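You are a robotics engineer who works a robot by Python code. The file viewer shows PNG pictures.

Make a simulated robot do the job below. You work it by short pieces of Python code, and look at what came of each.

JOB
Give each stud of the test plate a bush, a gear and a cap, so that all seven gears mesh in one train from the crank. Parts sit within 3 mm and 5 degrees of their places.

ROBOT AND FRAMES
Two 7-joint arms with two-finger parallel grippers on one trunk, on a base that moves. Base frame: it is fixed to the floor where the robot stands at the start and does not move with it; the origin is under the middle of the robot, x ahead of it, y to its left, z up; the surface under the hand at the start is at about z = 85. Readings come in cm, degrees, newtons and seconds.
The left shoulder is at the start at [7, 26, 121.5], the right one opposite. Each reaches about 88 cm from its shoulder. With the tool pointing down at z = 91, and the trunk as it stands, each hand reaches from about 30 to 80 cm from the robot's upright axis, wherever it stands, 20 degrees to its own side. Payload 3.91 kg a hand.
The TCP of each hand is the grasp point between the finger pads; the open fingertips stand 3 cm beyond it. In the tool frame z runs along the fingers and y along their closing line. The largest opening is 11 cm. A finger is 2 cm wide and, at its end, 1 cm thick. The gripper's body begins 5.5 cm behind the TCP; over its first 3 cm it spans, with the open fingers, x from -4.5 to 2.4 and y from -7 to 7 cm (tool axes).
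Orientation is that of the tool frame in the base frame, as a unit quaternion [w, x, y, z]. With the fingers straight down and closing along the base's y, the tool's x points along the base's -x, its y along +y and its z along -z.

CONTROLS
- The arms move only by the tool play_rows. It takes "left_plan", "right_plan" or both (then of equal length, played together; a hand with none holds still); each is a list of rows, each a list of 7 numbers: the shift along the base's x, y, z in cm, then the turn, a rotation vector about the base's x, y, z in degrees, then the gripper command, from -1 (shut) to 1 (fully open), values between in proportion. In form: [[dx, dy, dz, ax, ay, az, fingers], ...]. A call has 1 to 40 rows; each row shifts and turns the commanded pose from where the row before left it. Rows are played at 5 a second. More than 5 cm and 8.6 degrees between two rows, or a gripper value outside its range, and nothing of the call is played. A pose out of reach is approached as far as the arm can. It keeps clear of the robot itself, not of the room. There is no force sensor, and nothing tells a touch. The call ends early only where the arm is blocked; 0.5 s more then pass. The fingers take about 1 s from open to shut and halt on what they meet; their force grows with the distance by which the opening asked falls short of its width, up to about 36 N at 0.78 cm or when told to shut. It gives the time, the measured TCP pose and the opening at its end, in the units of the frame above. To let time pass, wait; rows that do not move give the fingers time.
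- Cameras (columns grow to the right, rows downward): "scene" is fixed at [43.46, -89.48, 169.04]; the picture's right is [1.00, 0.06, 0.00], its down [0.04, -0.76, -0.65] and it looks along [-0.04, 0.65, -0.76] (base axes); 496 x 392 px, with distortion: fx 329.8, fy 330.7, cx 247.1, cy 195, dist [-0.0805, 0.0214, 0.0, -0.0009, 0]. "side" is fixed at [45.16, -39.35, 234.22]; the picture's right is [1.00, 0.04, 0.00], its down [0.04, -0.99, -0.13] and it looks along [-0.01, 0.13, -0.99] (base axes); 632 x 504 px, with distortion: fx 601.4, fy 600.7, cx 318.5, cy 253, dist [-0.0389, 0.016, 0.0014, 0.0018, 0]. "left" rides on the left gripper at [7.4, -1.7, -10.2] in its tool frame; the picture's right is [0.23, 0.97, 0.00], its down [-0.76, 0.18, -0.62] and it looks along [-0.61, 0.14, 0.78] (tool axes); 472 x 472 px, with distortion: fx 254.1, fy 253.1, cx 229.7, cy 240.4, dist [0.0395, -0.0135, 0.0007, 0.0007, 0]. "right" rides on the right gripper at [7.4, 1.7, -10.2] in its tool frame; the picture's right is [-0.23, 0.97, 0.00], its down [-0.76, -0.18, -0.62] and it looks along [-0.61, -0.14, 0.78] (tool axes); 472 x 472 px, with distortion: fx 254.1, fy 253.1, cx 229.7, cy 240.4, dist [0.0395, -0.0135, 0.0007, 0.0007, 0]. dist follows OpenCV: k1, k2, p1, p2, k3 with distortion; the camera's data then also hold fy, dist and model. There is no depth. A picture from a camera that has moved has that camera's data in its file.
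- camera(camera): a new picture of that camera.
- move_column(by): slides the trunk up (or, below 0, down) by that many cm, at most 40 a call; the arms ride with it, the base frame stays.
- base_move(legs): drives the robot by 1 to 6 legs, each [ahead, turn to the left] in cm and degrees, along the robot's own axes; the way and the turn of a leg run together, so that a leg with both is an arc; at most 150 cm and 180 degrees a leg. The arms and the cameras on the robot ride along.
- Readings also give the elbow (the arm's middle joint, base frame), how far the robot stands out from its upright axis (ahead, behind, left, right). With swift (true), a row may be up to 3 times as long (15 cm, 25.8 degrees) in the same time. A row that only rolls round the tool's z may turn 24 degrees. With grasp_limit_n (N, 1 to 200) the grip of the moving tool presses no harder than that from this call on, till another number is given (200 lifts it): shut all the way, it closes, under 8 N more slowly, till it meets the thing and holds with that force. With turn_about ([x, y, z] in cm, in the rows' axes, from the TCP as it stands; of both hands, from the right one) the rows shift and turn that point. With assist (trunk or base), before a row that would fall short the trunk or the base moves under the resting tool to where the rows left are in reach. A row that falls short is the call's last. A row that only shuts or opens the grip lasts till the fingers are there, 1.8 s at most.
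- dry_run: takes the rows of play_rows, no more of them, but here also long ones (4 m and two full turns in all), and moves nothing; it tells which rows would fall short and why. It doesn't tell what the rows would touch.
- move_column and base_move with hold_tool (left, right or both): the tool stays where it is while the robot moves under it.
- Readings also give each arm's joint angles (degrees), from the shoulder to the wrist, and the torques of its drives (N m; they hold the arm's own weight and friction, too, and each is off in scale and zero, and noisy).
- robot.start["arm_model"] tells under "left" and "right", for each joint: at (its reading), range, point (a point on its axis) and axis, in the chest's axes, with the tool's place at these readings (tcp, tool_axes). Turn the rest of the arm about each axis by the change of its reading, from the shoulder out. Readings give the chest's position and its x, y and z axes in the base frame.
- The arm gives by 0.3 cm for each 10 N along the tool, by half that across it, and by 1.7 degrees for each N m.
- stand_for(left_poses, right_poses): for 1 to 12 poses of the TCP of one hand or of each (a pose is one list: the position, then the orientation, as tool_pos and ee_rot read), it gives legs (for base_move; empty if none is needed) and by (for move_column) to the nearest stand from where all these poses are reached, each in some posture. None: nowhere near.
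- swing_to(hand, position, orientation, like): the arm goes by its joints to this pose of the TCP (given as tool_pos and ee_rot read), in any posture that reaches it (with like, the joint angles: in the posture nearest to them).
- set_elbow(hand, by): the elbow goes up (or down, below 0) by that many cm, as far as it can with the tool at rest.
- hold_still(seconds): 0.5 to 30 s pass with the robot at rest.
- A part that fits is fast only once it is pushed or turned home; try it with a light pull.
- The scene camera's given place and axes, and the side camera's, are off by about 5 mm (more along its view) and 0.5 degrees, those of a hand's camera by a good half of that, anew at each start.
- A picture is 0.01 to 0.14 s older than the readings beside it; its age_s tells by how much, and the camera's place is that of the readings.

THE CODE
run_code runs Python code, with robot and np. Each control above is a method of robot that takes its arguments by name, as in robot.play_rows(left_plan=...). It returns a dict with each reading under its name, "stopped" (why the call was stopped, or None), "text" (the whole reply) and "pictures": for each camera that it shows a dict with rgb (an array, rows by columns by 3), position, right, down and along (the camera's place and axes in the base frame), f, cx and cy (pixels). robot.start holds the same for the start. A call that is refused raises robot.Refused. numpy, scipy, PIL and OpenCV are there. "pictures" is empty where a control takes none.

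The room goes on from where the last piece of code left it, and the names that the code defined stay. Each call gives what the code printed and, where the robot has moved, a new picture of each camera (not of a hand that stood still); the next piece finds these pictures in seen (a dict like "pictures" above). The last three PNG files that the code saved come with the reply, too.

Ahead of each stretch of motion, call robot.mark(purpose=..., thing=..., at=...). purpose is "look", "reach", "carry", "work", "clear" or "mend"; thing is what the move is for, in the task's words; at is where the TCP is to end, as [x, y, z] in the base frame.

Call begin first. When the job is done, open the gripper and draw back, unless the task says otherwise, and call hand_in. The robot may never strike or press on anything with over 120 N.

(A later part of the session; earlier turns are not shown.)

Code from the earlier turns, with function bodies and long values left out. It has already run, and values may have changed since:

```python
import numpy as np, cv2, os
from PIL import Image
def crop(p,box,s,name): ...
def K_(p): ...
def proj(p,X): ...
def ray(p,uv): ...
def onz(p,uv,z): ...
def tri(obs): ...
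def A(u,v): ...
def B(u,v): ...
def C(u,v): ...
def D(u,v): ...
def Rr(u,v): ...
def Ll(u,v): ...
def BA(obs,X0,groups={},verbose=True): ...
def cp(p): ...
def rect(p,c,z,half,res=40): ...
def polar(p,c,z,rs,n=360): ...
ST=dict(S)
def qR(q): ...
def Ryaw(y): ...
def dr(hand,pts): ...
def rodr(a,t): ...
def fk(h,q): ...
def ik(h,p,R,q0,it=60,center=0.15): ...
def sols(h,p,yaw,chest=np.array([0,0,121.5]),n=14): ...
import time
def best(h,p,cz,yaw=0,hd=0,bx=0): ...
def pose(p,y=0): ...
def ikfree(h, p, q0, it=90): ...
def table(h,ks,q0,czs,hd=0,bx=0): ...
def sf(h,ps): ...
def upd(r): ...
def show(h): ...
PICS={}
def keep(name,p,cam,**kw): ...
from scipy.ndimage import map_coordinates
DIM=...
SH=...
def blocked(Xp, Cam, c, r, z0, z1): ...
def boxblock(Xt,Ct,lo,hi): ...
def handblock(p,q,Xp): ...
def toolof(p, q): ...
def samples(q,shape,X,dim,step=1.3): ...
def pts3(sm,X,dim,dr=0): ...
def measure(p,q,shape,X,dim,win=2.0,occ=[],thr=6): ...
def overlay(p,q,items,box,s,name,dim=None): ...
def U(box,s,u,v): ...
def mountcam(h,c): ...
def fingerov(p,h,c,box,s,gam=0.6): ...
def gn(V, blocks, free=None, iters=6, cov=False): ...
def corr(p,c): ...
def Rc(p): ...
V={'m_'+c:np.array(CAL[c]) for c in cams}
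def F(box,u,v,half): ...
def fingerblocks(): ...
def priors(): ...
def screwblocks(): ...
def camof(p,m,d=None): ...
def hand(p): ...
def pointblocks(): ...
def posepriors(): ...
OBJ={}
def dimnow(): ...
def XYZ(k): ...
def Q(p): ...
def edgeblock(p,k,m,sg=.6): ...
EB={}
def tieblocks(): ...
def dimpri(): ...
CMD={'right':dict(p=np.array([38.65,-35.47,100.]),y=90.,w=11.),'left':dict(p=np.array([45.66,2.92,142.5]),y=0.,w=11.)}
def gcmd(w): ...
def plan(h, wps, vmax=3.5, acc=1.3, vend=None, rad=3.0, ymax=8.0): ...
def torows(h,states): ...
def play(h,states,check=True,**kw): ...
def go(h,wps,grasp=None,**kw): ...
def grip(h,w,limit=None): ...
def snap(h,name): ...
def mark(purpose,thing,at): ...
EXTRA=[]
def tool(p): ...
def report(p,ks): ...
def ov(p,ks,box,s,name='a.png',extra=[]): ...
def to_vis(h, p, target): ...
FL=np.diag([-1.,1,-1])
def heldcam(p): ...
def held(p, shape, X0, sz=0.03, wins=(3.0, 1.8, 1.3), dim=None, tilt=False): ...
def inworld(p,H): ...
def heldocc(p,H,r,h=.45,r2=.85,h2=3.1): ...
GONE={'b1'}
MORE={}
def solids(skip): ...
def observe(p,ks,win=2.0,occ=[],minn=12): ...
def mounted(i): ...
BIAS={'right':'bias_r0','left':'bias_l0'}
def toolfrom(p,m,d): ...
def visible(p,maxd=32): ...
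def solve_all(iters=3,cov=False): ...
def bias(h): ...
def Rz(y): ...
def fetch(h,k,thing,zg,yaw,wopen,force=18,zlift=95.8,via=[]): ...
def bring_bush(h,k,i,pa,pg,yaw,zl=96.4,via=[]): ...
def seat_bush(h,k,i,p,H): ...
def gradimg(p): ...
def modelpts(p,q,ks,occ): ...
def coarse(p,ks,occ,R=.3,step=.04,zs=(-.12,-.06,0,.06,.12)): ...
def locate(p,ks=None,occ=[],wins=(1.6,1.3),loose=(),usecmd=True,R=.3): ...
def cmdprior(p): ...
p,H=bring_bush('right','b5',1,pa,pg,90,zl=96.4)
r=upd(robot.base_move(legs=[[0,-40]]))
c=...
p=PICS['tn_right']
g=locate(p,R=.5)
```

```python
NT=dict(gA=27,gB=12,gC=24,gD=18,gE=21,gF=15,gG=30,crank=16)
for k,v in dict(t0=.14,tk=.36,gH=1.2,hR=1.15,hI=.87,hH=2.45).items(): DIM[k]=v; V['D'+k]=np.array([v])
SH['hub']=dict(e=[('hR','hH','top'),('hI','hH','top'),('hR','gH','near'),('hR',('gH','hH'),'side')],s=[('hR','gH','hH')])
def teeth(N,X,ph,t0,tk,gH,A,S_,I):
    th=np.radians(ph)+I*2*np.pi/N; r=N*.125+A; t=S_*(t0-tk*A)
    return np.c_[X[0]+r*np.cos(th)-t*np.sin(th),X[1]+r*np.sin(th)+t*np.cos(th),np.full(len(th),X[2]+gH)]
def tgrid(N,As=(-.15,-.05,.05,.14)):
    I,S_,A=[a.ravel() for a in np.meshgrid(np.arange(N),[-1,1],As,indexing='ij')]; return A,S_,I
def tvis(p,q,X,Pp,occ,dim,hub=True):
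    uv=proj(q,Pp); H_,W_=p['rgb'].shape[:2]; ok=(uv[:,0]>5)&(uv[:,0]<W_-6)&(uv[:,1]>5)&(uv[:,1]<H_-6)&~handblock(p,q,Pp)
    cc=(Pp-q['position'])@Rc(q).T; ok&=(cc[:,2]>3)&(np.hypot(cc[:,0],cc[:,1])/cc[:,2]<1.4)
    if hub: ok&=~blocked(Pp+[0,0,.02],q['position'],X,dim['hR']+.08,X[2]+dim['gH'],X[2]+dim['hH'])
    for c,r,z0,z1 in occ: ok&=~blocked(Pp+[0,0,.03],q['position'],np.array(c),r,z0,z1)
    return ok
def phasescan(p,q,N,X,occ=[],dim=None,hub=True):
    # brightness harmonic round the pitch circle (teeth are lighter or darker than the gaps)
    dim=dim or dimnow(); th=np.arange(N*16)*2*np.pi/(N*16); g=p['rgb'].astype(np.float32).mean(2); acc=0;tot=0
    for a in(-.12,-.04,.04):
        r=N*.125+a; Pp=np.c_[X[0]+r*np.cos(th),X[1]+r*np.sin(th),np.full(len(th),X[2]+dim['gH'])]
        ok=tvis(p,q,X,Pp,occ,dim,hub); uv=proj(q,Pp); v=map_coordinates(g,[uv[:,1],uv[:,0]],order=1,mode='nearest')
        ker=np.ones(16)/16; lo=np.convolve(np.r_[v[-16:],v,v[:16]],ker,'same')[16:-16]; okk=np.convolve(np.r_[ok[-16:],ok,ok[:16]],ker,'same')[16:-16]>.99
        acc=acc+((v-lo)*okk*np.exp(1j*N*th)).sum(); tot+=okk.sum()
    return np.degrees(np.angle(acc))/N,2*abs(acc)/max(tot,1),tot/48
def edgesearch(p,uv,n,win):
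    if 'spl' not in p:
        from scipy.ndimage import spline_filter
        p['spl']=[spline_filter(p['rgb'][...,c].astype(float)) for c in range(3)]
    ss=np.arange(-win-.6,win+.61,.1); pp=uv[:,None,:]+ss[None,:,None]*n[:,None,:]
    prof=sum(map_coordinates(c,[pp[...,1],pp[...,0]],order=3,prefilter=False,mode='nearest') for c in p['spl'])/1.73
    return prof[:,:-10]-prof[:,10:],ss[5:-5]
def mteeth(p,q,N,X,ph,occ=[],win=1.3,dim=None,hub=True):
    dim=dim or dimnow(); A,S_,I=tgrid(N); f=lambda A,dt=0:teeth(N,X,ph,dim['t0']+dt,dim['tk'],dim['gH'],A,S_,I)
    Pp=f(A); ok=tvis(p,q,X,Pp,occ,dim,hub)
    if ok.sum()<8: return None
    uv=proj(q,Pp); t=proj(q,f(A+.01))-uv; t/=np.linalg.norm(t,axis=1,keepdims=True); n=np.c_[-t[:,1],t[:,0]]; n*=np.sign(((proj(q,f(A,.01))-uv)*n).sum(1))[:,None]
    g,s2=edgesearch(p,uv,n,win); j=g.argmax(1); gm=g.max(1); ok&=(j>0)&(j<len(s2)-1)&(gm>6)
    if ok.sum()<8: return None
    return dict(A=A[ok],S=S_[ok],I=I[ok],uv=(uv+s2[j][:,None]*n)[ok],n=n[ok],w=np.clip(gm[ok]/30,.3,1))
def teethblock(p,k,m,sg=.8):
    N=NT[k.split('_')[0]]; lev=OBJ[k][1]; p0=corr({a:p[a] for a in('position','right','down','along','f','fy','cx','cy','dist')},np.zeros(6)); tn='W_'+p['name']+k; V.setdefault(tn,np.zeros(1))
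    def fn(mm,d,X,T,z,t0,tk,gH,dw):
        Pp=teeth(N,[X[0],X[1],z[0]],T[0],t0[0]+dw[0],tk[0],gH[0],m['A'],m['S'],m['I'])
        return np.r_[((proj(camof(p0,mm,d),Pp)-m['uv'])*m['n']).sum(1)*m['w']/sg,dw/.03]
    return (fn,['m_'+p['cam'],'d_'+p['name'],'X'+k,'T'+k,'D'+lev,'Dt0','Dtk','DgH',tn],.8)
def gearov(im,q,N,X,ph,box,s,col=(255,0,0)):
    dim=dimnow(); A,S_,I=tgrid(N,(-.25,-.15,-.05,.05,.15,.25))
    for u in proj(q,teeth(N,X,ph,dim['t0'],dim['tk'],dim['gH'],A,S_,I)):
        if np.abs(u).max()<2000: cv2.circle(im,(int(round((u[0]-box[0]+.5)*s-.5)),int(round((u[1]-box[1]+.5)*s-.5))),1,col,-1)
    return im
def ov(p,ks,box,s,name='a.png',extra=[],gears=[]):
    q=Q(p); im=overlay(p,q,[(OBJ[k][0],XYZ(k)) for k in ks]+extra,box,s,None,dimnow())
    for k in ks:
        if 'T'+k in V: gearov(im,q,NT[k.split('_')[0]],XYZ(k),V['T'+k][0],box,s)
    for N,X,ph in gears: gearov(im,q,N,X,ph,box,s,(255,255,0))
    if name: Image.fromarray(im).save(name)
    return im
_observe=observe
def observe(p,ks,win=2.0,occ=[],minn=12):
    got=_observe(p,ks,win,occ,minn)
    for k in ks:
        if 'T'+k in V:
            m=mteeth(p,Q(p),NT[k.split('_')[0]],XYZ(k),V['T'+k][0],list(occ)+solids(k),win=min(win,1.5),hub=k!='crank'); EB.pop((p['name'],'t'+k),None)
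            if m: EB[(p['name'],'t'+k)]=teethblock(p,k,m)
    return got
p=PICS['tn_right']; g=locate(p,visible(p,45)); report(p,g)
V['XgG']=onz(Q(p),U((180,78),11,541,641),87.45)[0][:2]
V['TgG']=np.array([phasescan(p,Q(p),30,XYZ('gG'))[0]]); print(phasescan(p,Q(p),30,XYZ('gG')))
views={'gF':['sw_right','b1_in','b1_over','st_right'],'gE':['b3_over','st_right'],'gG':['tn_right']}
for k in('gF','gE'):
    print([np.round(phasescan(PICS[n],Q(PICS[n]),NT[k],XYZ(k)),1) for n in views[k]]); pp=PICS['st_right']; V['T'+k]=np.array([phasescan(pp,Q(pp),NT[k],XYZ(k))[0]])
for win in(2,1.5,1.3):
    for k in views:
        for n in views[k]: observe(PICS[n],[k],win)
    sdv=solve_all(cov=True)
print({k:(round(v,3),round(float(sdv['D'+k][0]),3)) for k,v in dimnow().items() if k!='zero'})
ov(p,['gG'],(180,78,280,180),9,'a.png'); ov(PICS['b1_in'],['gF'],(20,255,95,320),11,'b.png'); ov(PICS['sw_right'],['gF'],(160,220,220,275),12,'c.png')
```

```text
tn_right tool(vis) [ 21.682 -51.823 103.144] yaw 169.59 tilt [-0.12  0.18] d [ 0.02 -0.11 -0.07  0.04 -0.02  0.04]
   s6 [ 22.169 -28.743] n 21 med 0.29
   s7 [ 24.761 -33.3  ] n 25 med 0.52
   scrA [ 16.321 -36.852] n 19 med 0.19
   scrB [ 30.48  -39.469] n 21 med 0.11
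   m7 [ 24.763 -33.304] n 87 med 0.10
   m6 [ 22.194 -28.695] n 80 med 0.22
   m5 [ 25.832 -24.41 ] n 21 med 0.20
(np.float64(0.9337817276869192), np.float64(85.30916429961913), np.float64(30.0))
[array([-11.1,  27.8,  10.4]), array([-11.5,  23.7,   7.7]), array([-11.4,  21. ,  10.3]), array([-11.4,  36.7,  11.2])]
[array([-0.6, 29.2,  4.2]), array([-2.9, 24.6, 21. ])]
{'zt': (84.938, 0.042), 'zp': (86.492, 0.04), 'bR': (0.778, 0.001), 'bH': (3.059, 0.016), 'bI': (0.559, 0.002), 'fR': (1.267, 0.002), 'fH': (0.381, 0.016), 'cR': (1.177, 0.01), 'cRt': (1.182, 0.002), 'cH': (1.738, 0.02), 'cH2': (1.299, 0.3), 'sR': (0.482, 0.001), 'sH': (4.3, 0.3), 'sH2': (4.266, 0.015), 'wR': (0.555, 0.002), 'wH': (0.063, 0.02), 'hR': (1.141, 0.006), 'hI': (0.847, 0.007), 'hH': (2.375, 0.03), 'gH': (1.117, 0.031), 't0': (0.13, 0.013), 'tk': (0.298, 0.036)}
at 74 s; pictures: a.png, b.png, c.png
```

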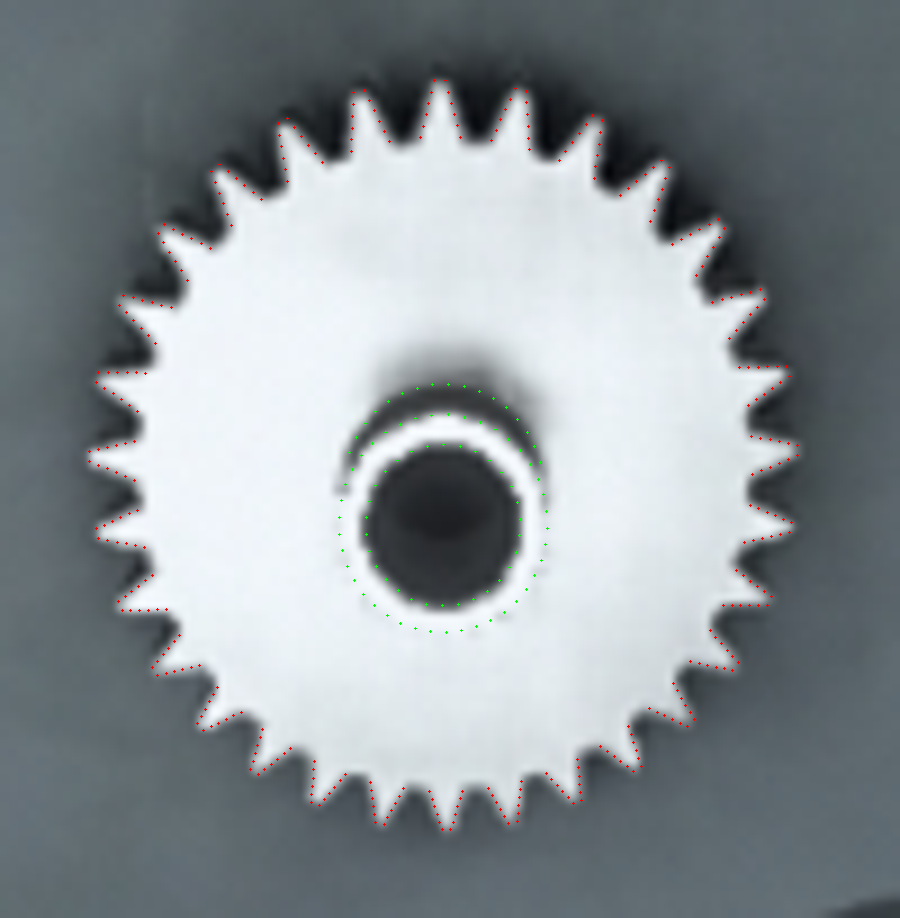

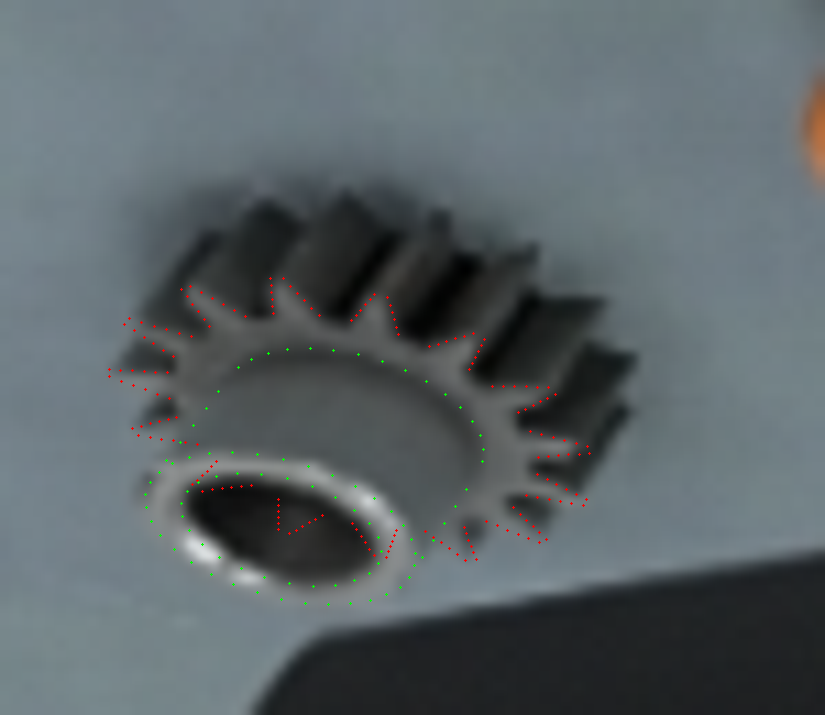

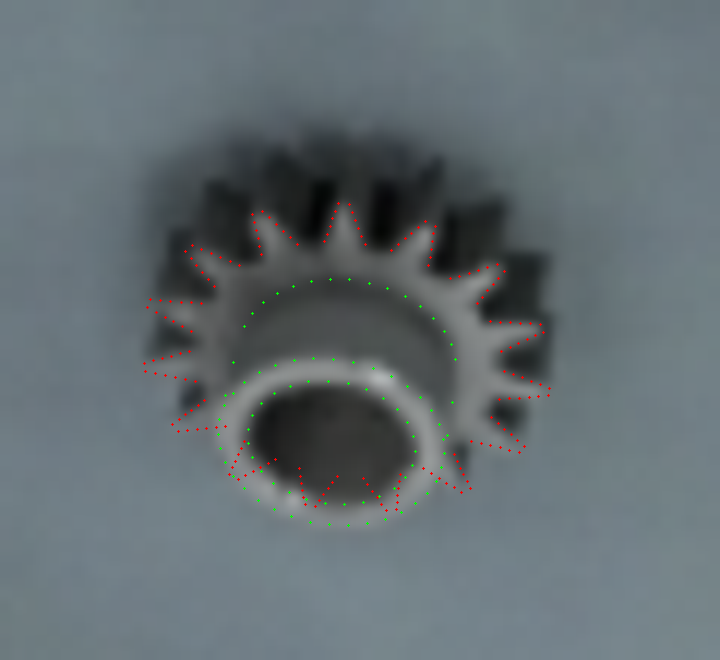

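```python
def chestT():
    return np.array(ST['chest axes']).T,np.array(ST['chest position'])
def ikworld(h,p,R,q0):
    Rch,pc=chestT(); return ik(h,Rch.T@(np.array(p)-pc),Rch.T@R,q0,center=0)
Rch,pc=chestT()
tgt=[*V['Xb6'],99.0]
q,e,mg,pts,y0=ikfree('left',Rch.T@(np.array(tgt)-pc),[78,57,-114,104,-58,-14,0])
q,e,mg,pts=ikworld('left',tgt,Ryaw(250).as_matrix(),q); print(np.round(q),e)
q0=np.array(ST['left_joint angles'])
for t in np.linspace(0,1,9):
    x,R,pts,_=fk('left',q0+(q-q0)*t); print('  ',np.round(Rch@x+pc),np.round(Rch@R[:,2],2),'wrist',np.round(Rch@pts[5]+pc),'elbow',np.round(Rch@pts[3]+pc))
qsw=q
```

```text
[  79.   59. -110.  107.  -63.  -14.   66.] 1.9077293002025278e-14
   [ 37. -27. 143.] [-0. -0. -1.] wrist [ 37. -27. 162.] elbow [ 39.  -1. 172.]
   [ 41. -27. 139.] [-0.07 -0.07 -1.  ] wrist [ 42. -26. 158.] elbow [ 45.   0. 168.]
   [ 45. -26. 134.] [-0.12 -0.13 -0.98] wrist [ 48. -24. 153.] elbow [ 50.   2. 164.]
   [ 49. -25. 128.] [-0.14 -0.17 -0.98] wrist [ 52. -21. 147.] elbow [ 54.   4. 159.]
   [ 53. -21. 122.] [-0.14 -0.2  -0.97] wrist [ 56. -18. 141.] elbow [ 58.   7. 153.]
   [ 56. -17. 116.] [-0.12 -0.2  -0.97] wrist [ 58. -13. 134.] elbow [ 59.  11. 148.]
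   [ 58. -11. 110.] [-0.08 -0.16 -0.98] wrist [ 59.  -8. 128.] elbow [ 60.  15. 143.]
   [ 59.  -4. 104.] [-0.04 -0.1  -0.99] wrist [ 60.  -2. 123.] elbow [ 60.  20. 139.]
   [59.  4. 99.] [-0. -0. -1.] wrist [ 59.   4. 118.] elbow [ 59.  25. 137.]
at 74 s; pictures: none, as the robot has not moved
```

```python
mark('reach','bush',tgt)
ps=pose(tgt,250)
r=upd(robot.swing_to(hand='left',position=ps[:3],orientation=ps[3:],like=[float(a) for a in qsw])); show('left')
CMD['left']=dict(p=np.array(tgt),y=250.,w=11.)
p=snap('left','sw_left')
ov(p,['b6','b7','c7','gA','gC','gB'],(0,0,472,300),3)
```

```text
left t 79.0 pos [58.74, 4.56, 98.98] yaw -110.11 tilt [ 0.16 -0.03] w 11.03 q [77.6, 59.7, -107.5, 107.3, -64.5, -14.3, 65.6] chest [0.09, -0.03, 141.65] stop None
at 79 s; pictures: scene, left, side, a.png
```

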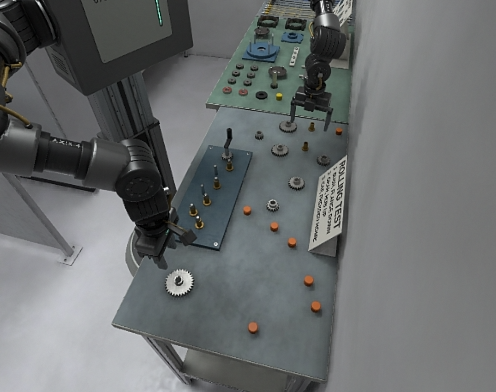

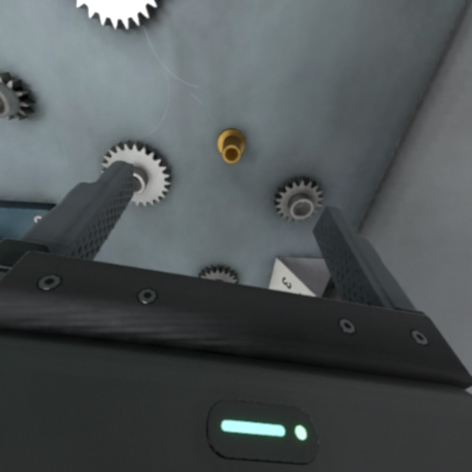

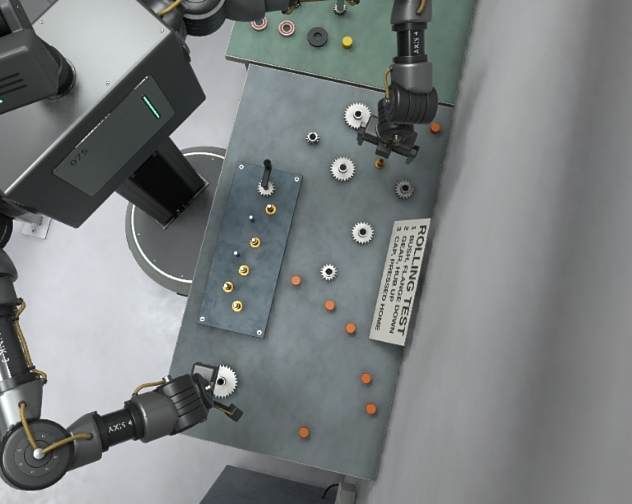

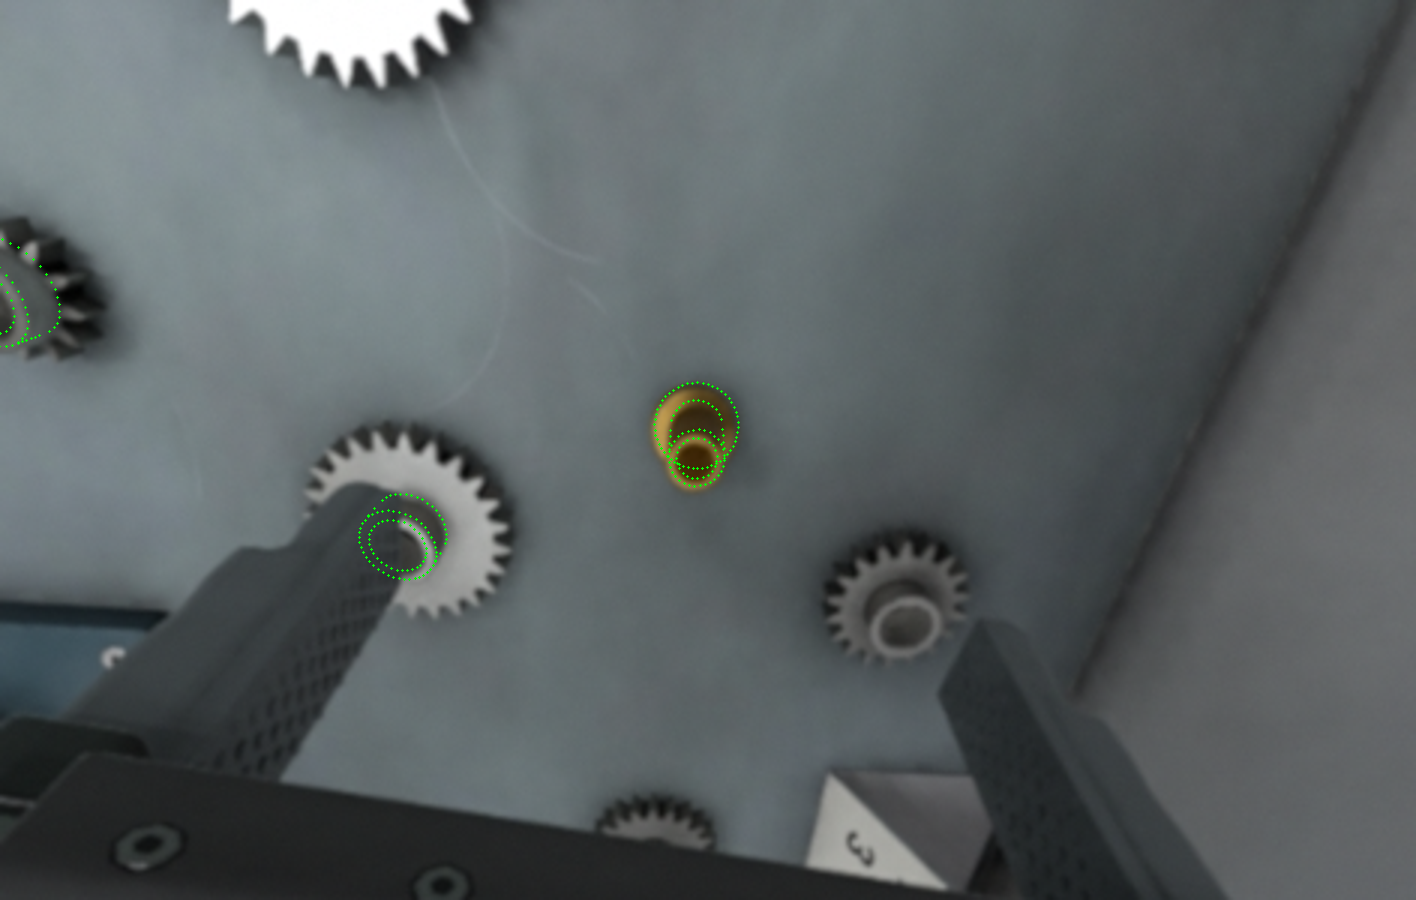

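```python
t=time.time()
SD=corr(keep('sd2',seen['side'],'side'),V['m_side'])
for k in('gA','gB','gC','gD','gE','gF'):
    a=phasescan(SD,SD,NT[k],XYZ(k)); b=phasescan(p,Q(p),NT[k],XYZ(k)); print(k,np.round(a,1),np.round(b,1),V.get('T'+k))
    if 'T'+k not in V: V['T'+k]=np.array([a[0]])
g=locate(p,['b6','gA','gB','gC','gD','gE']); solve_all(); g=locate(p,['b6','gA','gB','gC','gD','gE'],R=0); solve_all(); report(p,g); print(V['bias_l1'],np.round(V['m_left'],2),time.time()-t)
ov(p,['b6','gA','gB','gC','gD','gE'],(0,0,340,290),4,'b.png')
def visible(p,maxd=34):
    q=Q(p); out=[]
    for k in OBJ:
        if k in GONE: continue
        X=XYZ(k); c=(X-q['position'])@Rc(q).T
        if c[2]>3 and np.linalg.norm(c)<maxd and np.hypot(c[0],c[1])/c[2]<1.2: out.append(k)
    return out
xy=V['Xb6']-bias('left')[:2]; zg=88.9-bias('left')[2]
mark('reach','bush',[*xy,zg])
go('left',[([*xy,zg+4],250,3.6),([*xy,zg],250,3.6)],vmax=2.5,vend=.5)
pa=snap('left','b6_at'); g=locate(pa,loose=('b6',)); report(pa,g); print('   part-tool',np.round(V['Xb6']-tool(pa)[1][:2],2))
ov(pa,g,(150,130,320,290),5,'a.png')
```

```text
gA [ 3.5 23.7 27. ] [ 2.2 99.4  5.1] None
gB [ 5.5 22.1  7.8] [-0.  34.4  4.5] None
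gC [-2.8 31.6 24. ] [-4.5 27.7 15.9] None
gD [ 4.3 13.6 18. ] [ 6.9 12.7 17.4] None
gE [-3.3 32.6 21. ] [0. 0. 0.] [-3.0813064]
gF [11.7 30.7 15. ] [0. 0. 0.] [-11.83766571]
sw_left tool(vis) [58.668  4.593 99.08 ] yaw -110.31 tilt [0.19 0.03] d [ 0.05 -0.05 -0.06  0.06  0.    0.  ]
   b6 [58.692  4.407] n 130 med 0.21
   gB [41.246 10.237] n 34 med 0.26
   gC [49.193  2.577] n 50 med 0.17
   gD [64.933 -2.136] n 110 med 0.15
[-0.03151264  0.15297906  0.08011053] [-0.    0.04  0.23 -0.08 -0.24 -0.21] 3.760335683822632
left t 80.7 pos [58.66, 4.28, 88.75] yaw -110.20 tilt [0.09 0.07] w 3.62 q [64.7, 53.2, -108.4, 92.4, -51.5, -16.4, 56.3] chest [0.08, -0.03, 141.65] stop None
   cmd [ 58.72   4.25  88.82 250.     3.6 ] err [-0.06  0.03 -0.07] rows 6
b6_at tool(vis) [58.624  4.448 88.842] yaw -110.22 tilt [0.07 0.16] d [ 0.1   0.05 -0.07  0.04  0.06  0.05]
   b6 [58.679  4.438] n 223 med 0.22
   gC [49.184  2.559] n 51 med 0.19
   gD [64.942 -2.132] n 68 med 0.19
   part-tool [ 0.05 -0.01]
at 81 s; pictures: scene, left, side, b.png, a.png
```

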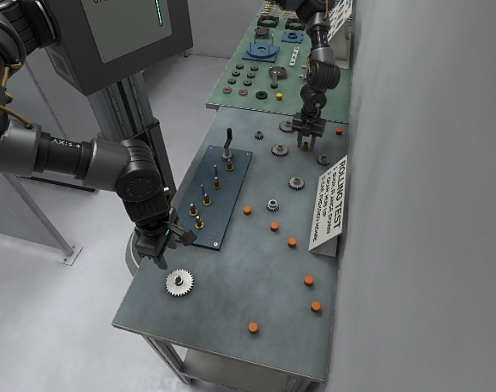

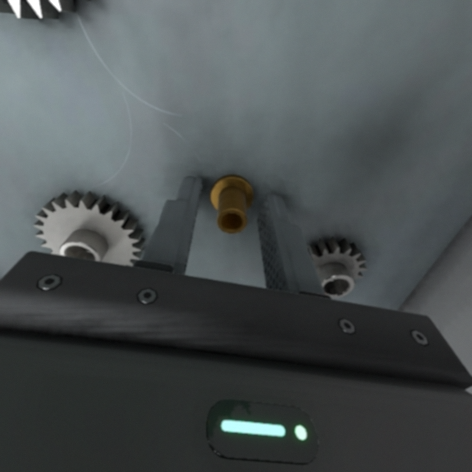

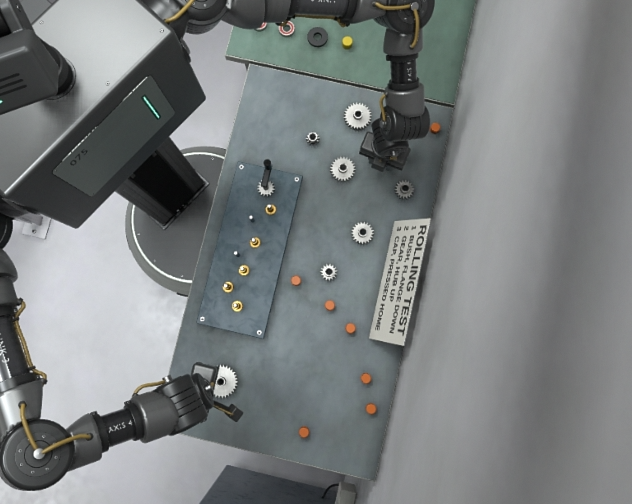

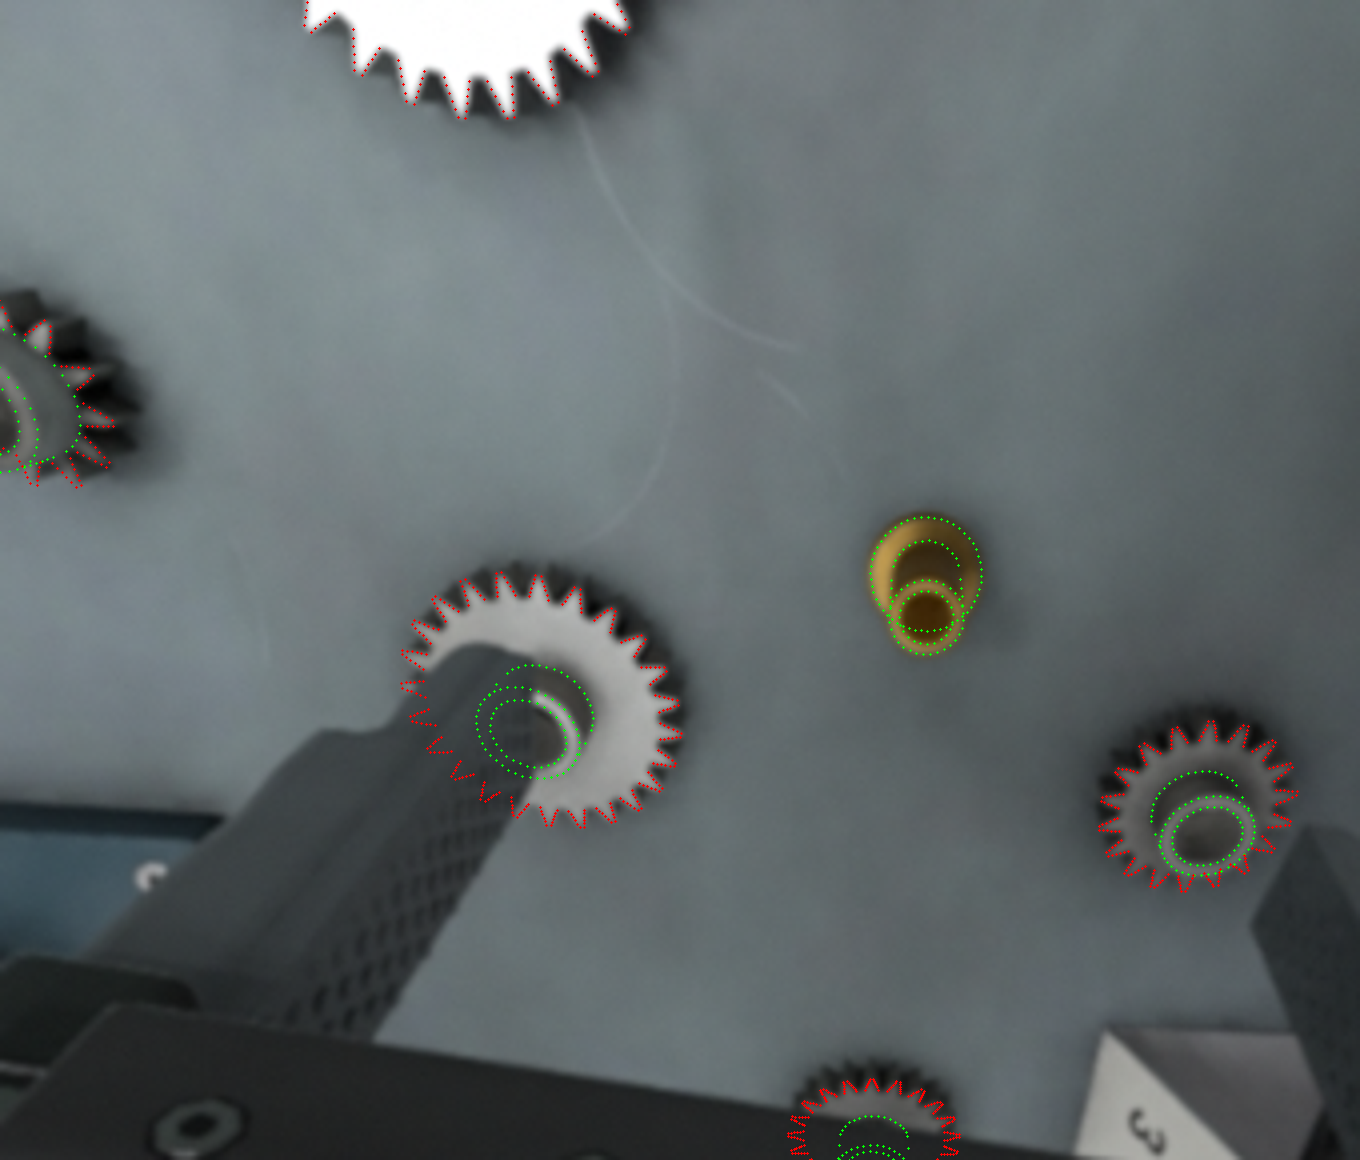

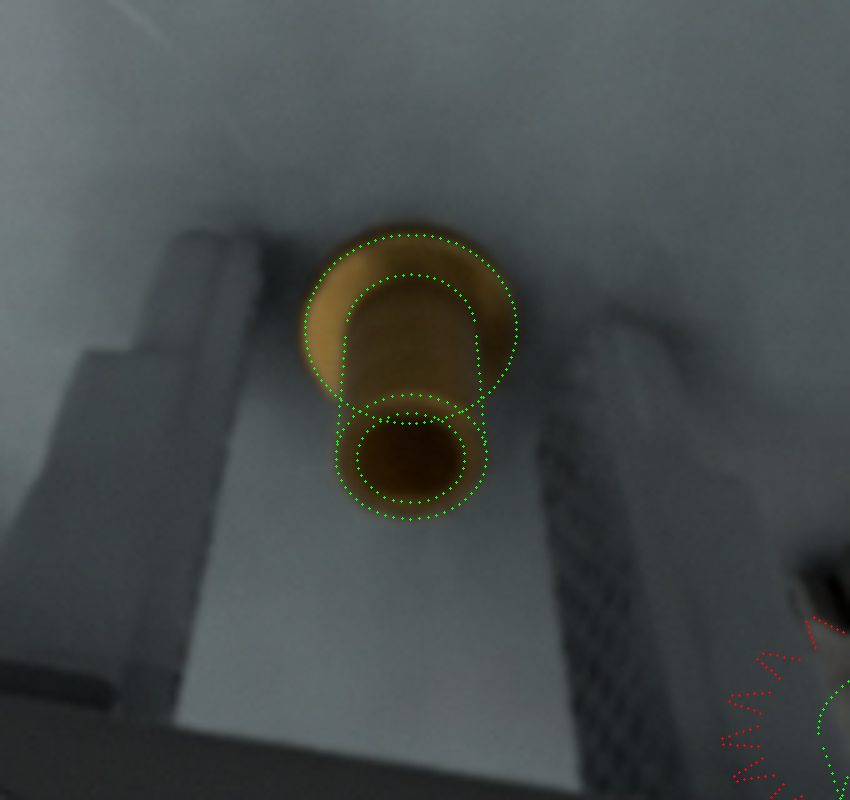

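```python
DIM['zg']=86.88; V['Dzg']=np.array([86.88]); EXTRA.append(((lambda g,z,f:(g-z-f)/.03),['Dzg','Dzp','DfH'],0))
SH['none']=dict(e=[],s=[]); OBJ['crank']=('none','zg'); V['Xcrank']=np.array([30.25,-3.8])
V['Tcrank']=np.array([phasescan(SD,SD,16,XYZ('crank'),hub=False)[0]]); print([np.round(phasescan(SD,SD,n,XYZ('crank'),hub=False),1) for n in(15,16,17)])
hx=np.array([31.13,.34]); cx_=V['Xcrank']
MORE['crankarm']=[(np.r_[cx_,0],.85,88.1,92.2),(np.r_[hx,0],1.1,91,96.5)]+[(np.r_[cx_+(hx-cx_)*f,0],.95,91,92.2) for f in np.arange(0,1.01,.125)]
grip('left',0,limit=18); GONE.add('b6'); pg=snap('left','b6_grip')
p,H=bring_bush('left','b6',2,pa,pg,250,zl=96.4)
ov(p,visible(p),(100,0,400,290),4,'b.png')
```

```text
[array([-5.7, 23.7, 15. ]), array([-10.7,   8.8,  16. ]), array([-3.6,  9.1, 17. ])]
left t 82.1 pos [58.81, 4.35, 88.82] yaw -110.20 tilt [-0.07  0.09] w 1.5 q [64.7, 53.2, -108.4, 92.2, -51.5, -16.3, 56.1] chest [0.07, -0.01, 141.65] stop None
   cmd [ 58.72   4.25  88.82 250.     0.  ] err [0.09 0.1  0.  ] rows 1
  held bush [-0.039 -0.039 -3.895] tilt [ 0. -0.] n 72 med 0.15
left t 85.6 pos [27.38, -12.05, 95.38] yaw -110.11 tilt [0. 0.] w 1.5 q [72.8, 4.1, -120.1, 120.5, -71.2, -30.4, 136.2] chest [0.15, -0.04, 141.7] stop None
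   cmd [ 27.31 -12.01  95.33 250.     0.  ] err [ 0.07 -0.04  0.05] rows 15
  held bush [ 8.800e-02 -1.000e-03 -3.895e+00] tilt [-0.  0.] n 80 med 0.15
b6_over tool(vis) [ 27.305 -11.816  95.343] yaw -110.16 tilt [0.03 0.1 ] d [ 0.09 -0.12 -0.17  0.06  0.1  -0.03]
   s2 [ 27.244 -11.836] n 29 med 0.10
   c1 [ 38.747 -26.363] n 45 med 0.13
   gF [ 46.753 -23.885] n 87 med 0.33
   s1 [31.57  -8.876] n 35 med 0.34
   m1 [31.579 -8.902] n 125 med 0.09
  held bush [ 0.202 -0.021 -3.895] tilt [-0. -0.] n 70 med 0.21
bush base [ 27.218 -11.991  91.447] diff [0.025 0.155]
at 86 s; pictures: scene, left, side, a.png, b.png
```

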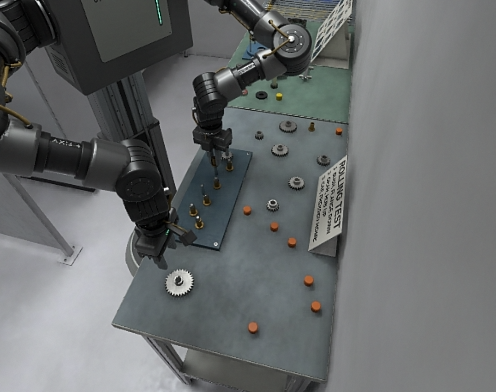

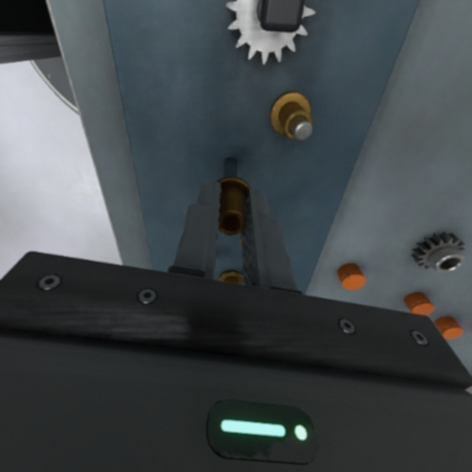

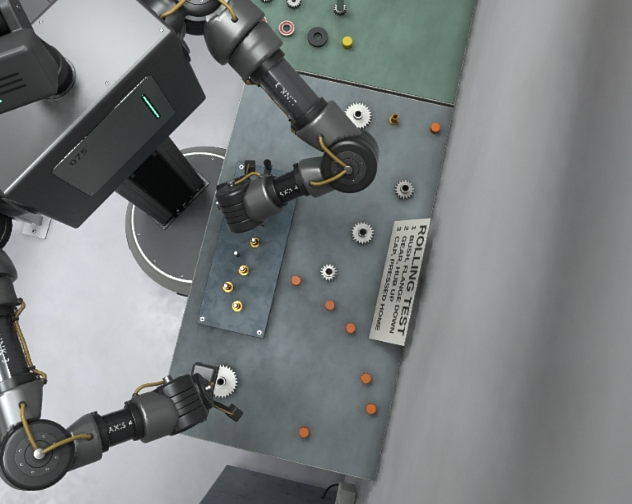

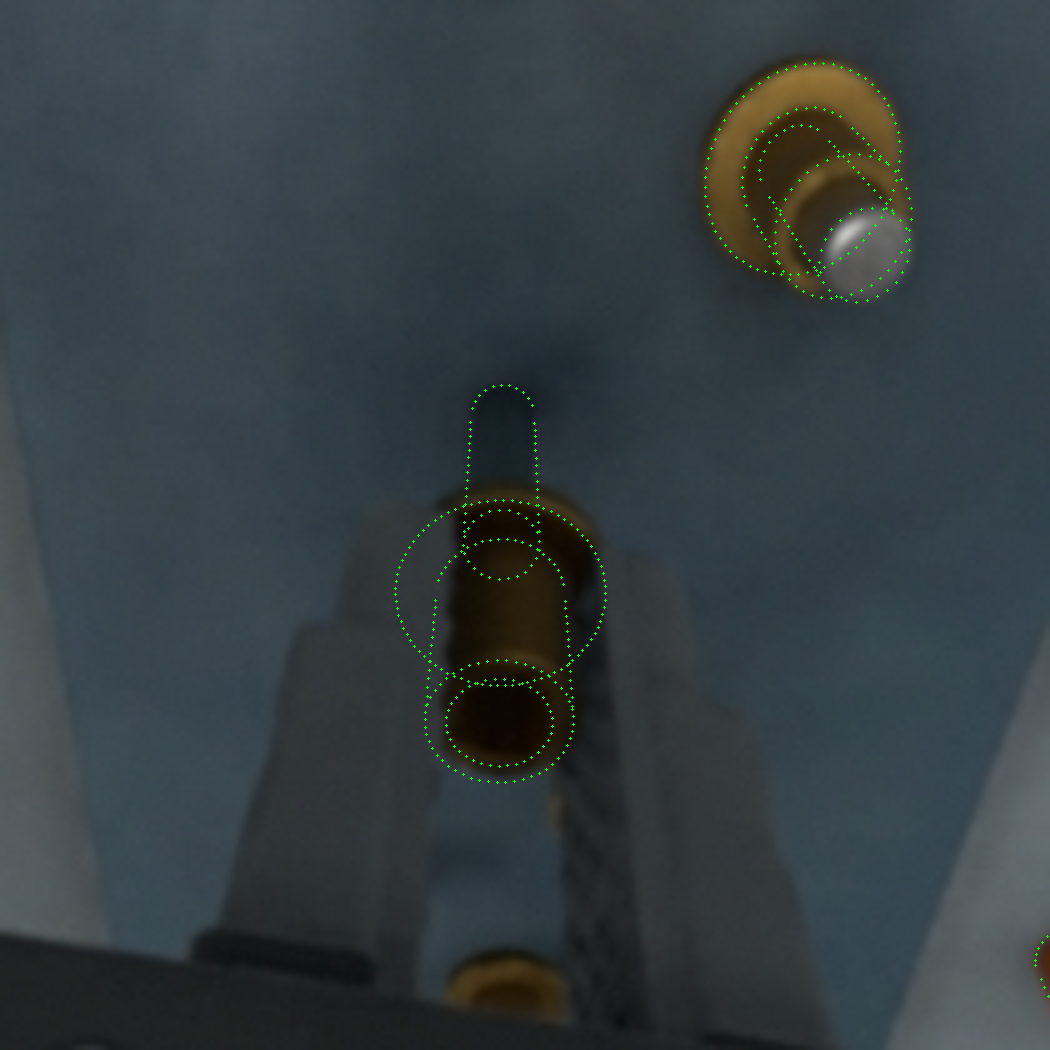

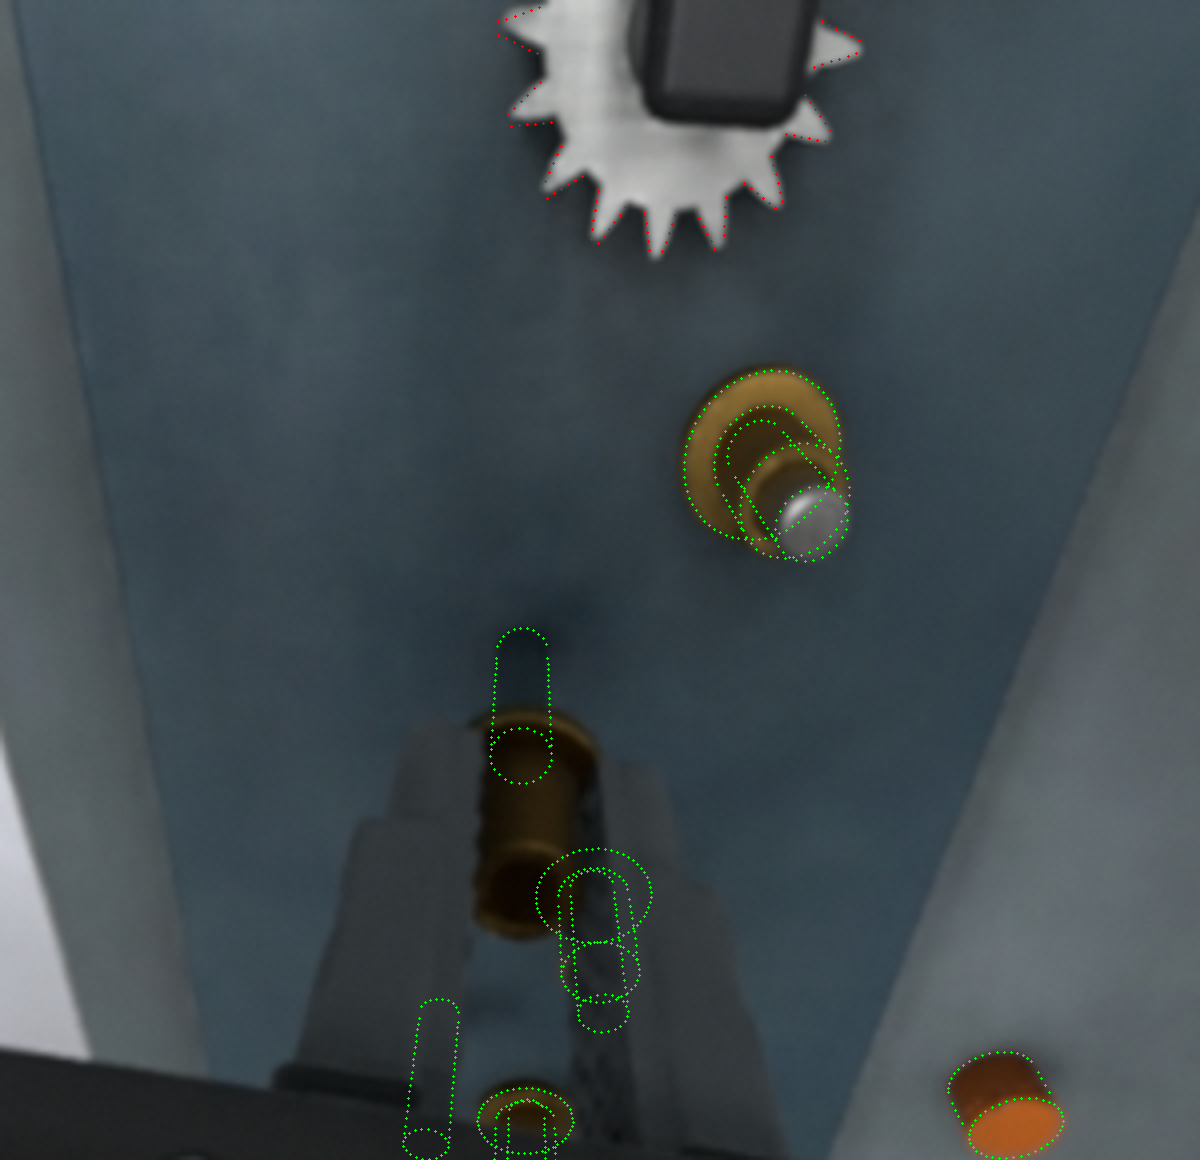

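```python
NT['crank']=15; EB.pop(('b6_over','tcrank'),None); V['Xcrank']=np.array([30.25,-3.8]); V['Tcrank']=np.array([phasescan(SD,SD,15,XYZ('crank'),hub=False)[0]])
def toolframe(p,X):
    Rt,tp=tool(p); return FL@Rt.T@(np.array(X)-tp)
H0=toolframe(pa,XYZ('b6')); print('before closing',np.round(H0,3))
def bright(p,g=.55):
    q=dict(p); q['rgb']=(255*(p['rgb']/255.)**g).astype(np.uint8); q.pop('spl',None); q.pop('gx',None); return q
def heldscan(p,shape,H0,R=(.2,.12),pen=.1):
    q=heldcam(p); dim=dimnow(); sm=samples(q,shape,H0,dim); Pp=pts3(sm,H0,dim); uv=proj(q,Pp)
    th=np.array([s[4] for s in sm]); side=np.array([s[1]!=s[2] for s in sm]); tg=np.where(side[:,None],[0,0,1.],np.c_[-np.sin(th),np.cos(th),0*th]); t=proj(q,Pp+.01*tg)-uv; t/=np.linalg.norm(t,axis=1,keepdims=True); N=np.c_[-t[:,1],t[:,0]]
    ok=~handblock(p,q,Pp)
    for rk,a,b in SH[shape]['s']: ok&=np.array([s[0]==rk for s in sm])|~blocked(Pp+[0,0,.02],q['position'],H0,dim[rk]+.08,H0[2]+dim[a],H0[2]+dim[b])
    Pp,N=Pp[ok],N[ok]; gx,gy=gradimg(p); best=[]
    for a in np.arange(-R[0],R[0]+1e-6,.02):
        for b in np.arange(-R[1],R[1]+1e-6,.02):
            u=proj(q,Pp+[a,b,0]).astype(np.float32)[None]
            G=cv2.remap(gx,u[...,0],u[...,1],cv2.INTER_LINEAR)[0]*N[:,:1]+cv2.remap(gy,u[...,0],u[...,1],cv2.INTER_LINEAR)[0]*N[:,1:]
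            best.append((np.sqrt(np.linalg.norm(G,axis=1)).mean()*(1-pen*(a*a+b*b)/.04),a,b))
    s,a,b=max(best); return H0+[a,b,0]
H0[1]=0
tl=[]
for pp in(pg,p):
    pb=bright(pp); Hs=heldscan(pb,'bush',H0); Hh=held(pb,'bush',Hs,sz=.003,wins=(1.2,1.2)); print(np.round(Hs,3))
    tl.append(overlay(pb,heldcam(pp),[('bush',Hh)],(200,165,265,245),10,None,dimnow()))
Image.fromarray(np.hstack(tl)).save('a.png')
H=Hh
oc=lambda:heldocc(p,H,1.3); g=locate(p,occ=oc); solve_all(); g=locate(p,occ=oc,R=0); solve_all(); report(p,g); print(V['Xcrank'],V['Tcrank'],np.round(V['m_left'],2))
w=inworld(p,H); print(w,V['Xs2']-w[:2]); ov(p,visible(p),(170,0,340,250),4,'b.png')
```

```text
before closing [-0.004  0.056 -3.885]
  held bush [ 0.079 -0.021 -3.885] tilt [ 0. -0.] n 92 med 0.12
[ 0.076 -0.02  -3.885]
  held bush [ 0.068 -0.024 -3.885] tilt [-0. -0.] n 91 med 0.22
[ 0.056 -0.04  -3.885]
b6_over tool(vis) [ 27.305 -11.816  95.341] yaw -110.16 tilt [0.03 0.1 ] d [ 0.09 -0.12 -0.17  0.05  0.09 -0.03]
   s2 [ 27.243 -11.837] n 29 med 0.10
   c1 [ 38.747 -26.363] n 45 med 0.16
   gF [ 46.753 -23.884] n 84 med 0.30
   s1 [31.57  -8.876] n 36 med 0.41
   m1 [31.579 -8.903] n 126 med 0.11
[30.24994193 -3.81012936] [-5.61301114] [-0.01  0.04  0.22 -0.04 -0.19 -0.22]
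[ 27.26110115 -11.86547946  91.45614468] [-0.01766408  0.02868042]
at 86 s; pictures: a.png, b.png
```

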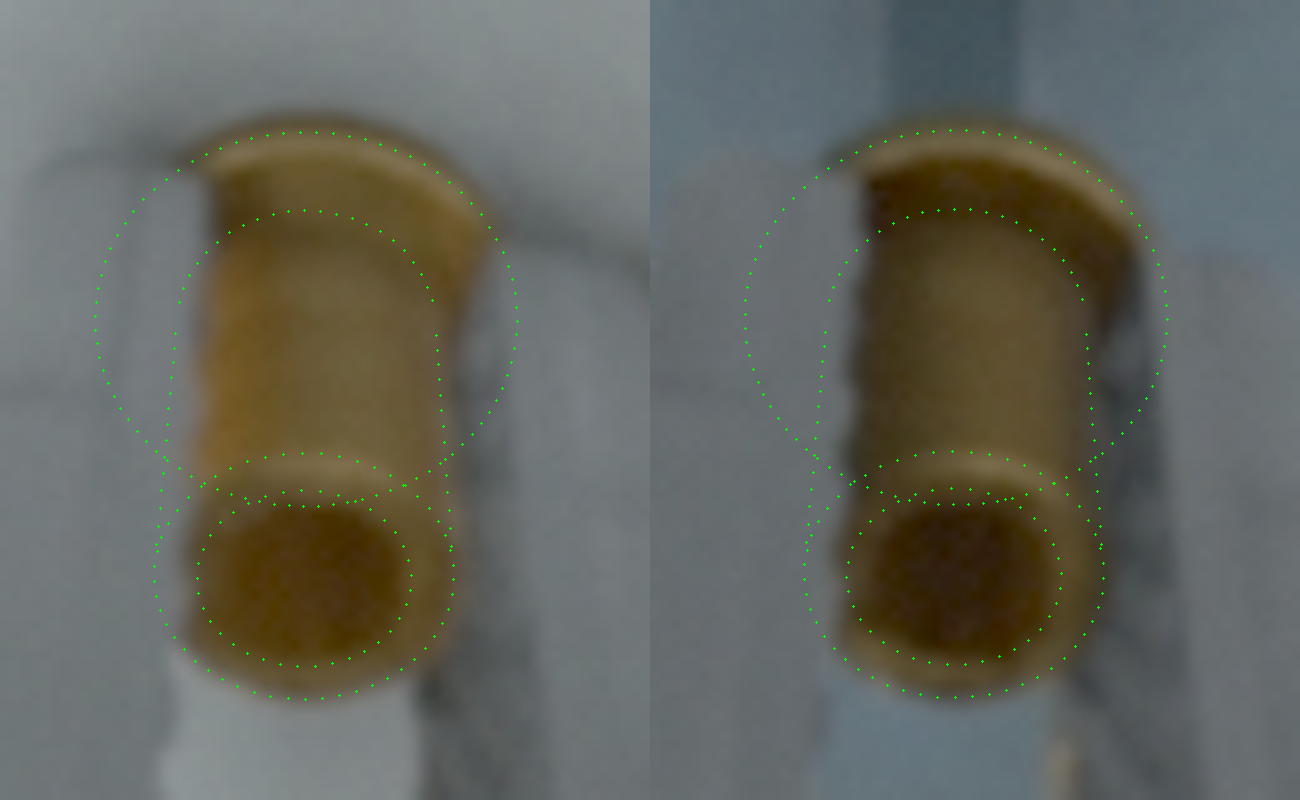

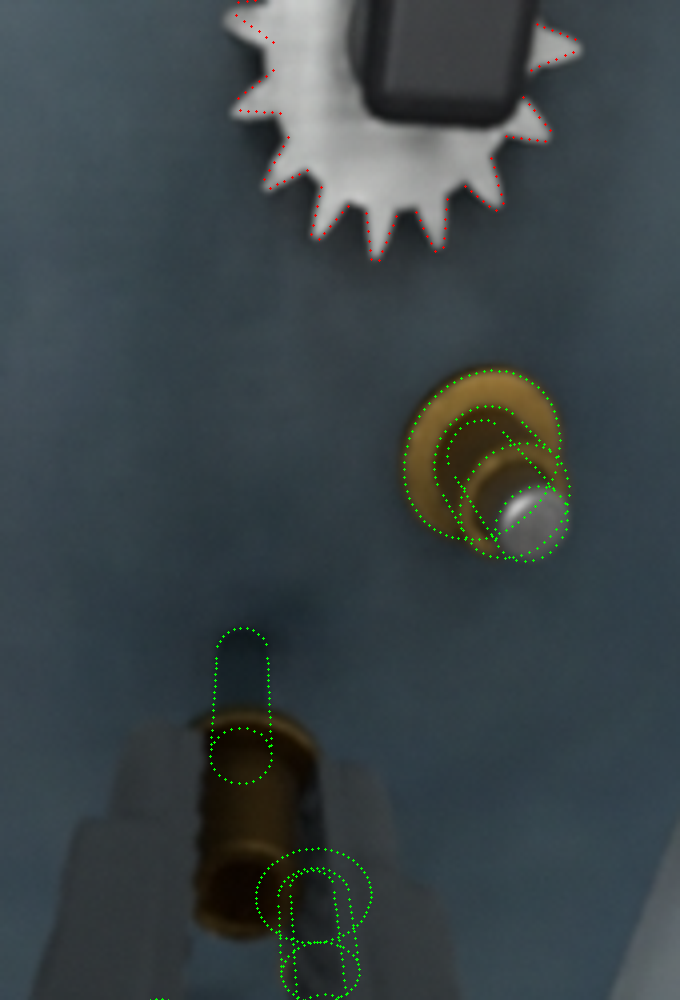

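```python
_held=held
def held(p,shape,X0,sz=.003,R=(.2,.1),**kw):
    pb=bright(p); Hs=heldscan(pb,shape,np.array(X0,float),R=R); return _held(pb,shape,Hs,sz=sz,wins=(1.2,1.2))
H=H-[.02,0,0]
seat_bush('left','b6',2,p,H)
```

```text
left t 87.1 pos [27.32, -12.01, 93.94] yaw -110.11 tilt [-0.07  0.09] w 1.5 q [71.1, 4.5, -120.7, 118.5, -70.1, -31.5, 133.8] chest [0.12, -0.07, 141.7] stop None
   cmd [ 27.29 -12.    94.   250.     0.  ] err [ 0.03 -0.01 -0.06] rows 6
  held bush [ 0.211 -0.033 -3.885] tilt [-0. -0.] n 75 med 0.32
b6_in tool(vis) [ 27.253 -11.743  94.071] yaw -110.16 tilt [0.01 0.05] d [ 0.   -0.07 -0.13  0.02  0.06  0.02]
  in: base [ 27.15  -11.927  90.185] diff [0.092 0.093] lag 0.07 shift [ 0.163 -0.009 -0.   ]
Traceback (most recent call last):
  File "code46", line 6, in <module>
    seat_bush('left','b6',2,p,H)
    ~~~~~~~~~^^^^^^^^^^^^^^^^^^^
  File "code30", line 7, in seat_bush
    if lag>.25 or np.linalg.norm(H2-H)>.1: ov(p,g,(150,110,320,290),5,extra=[('bush',w)]); raise RuntimeError('not entered?')
                                                                                           ^^^^^^^^^^^^^^^^^^^^^^^^^^^^^^^^^^
RuntimeError: not entered?
at 87 s; pictures: scene, left, side, a.png
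```

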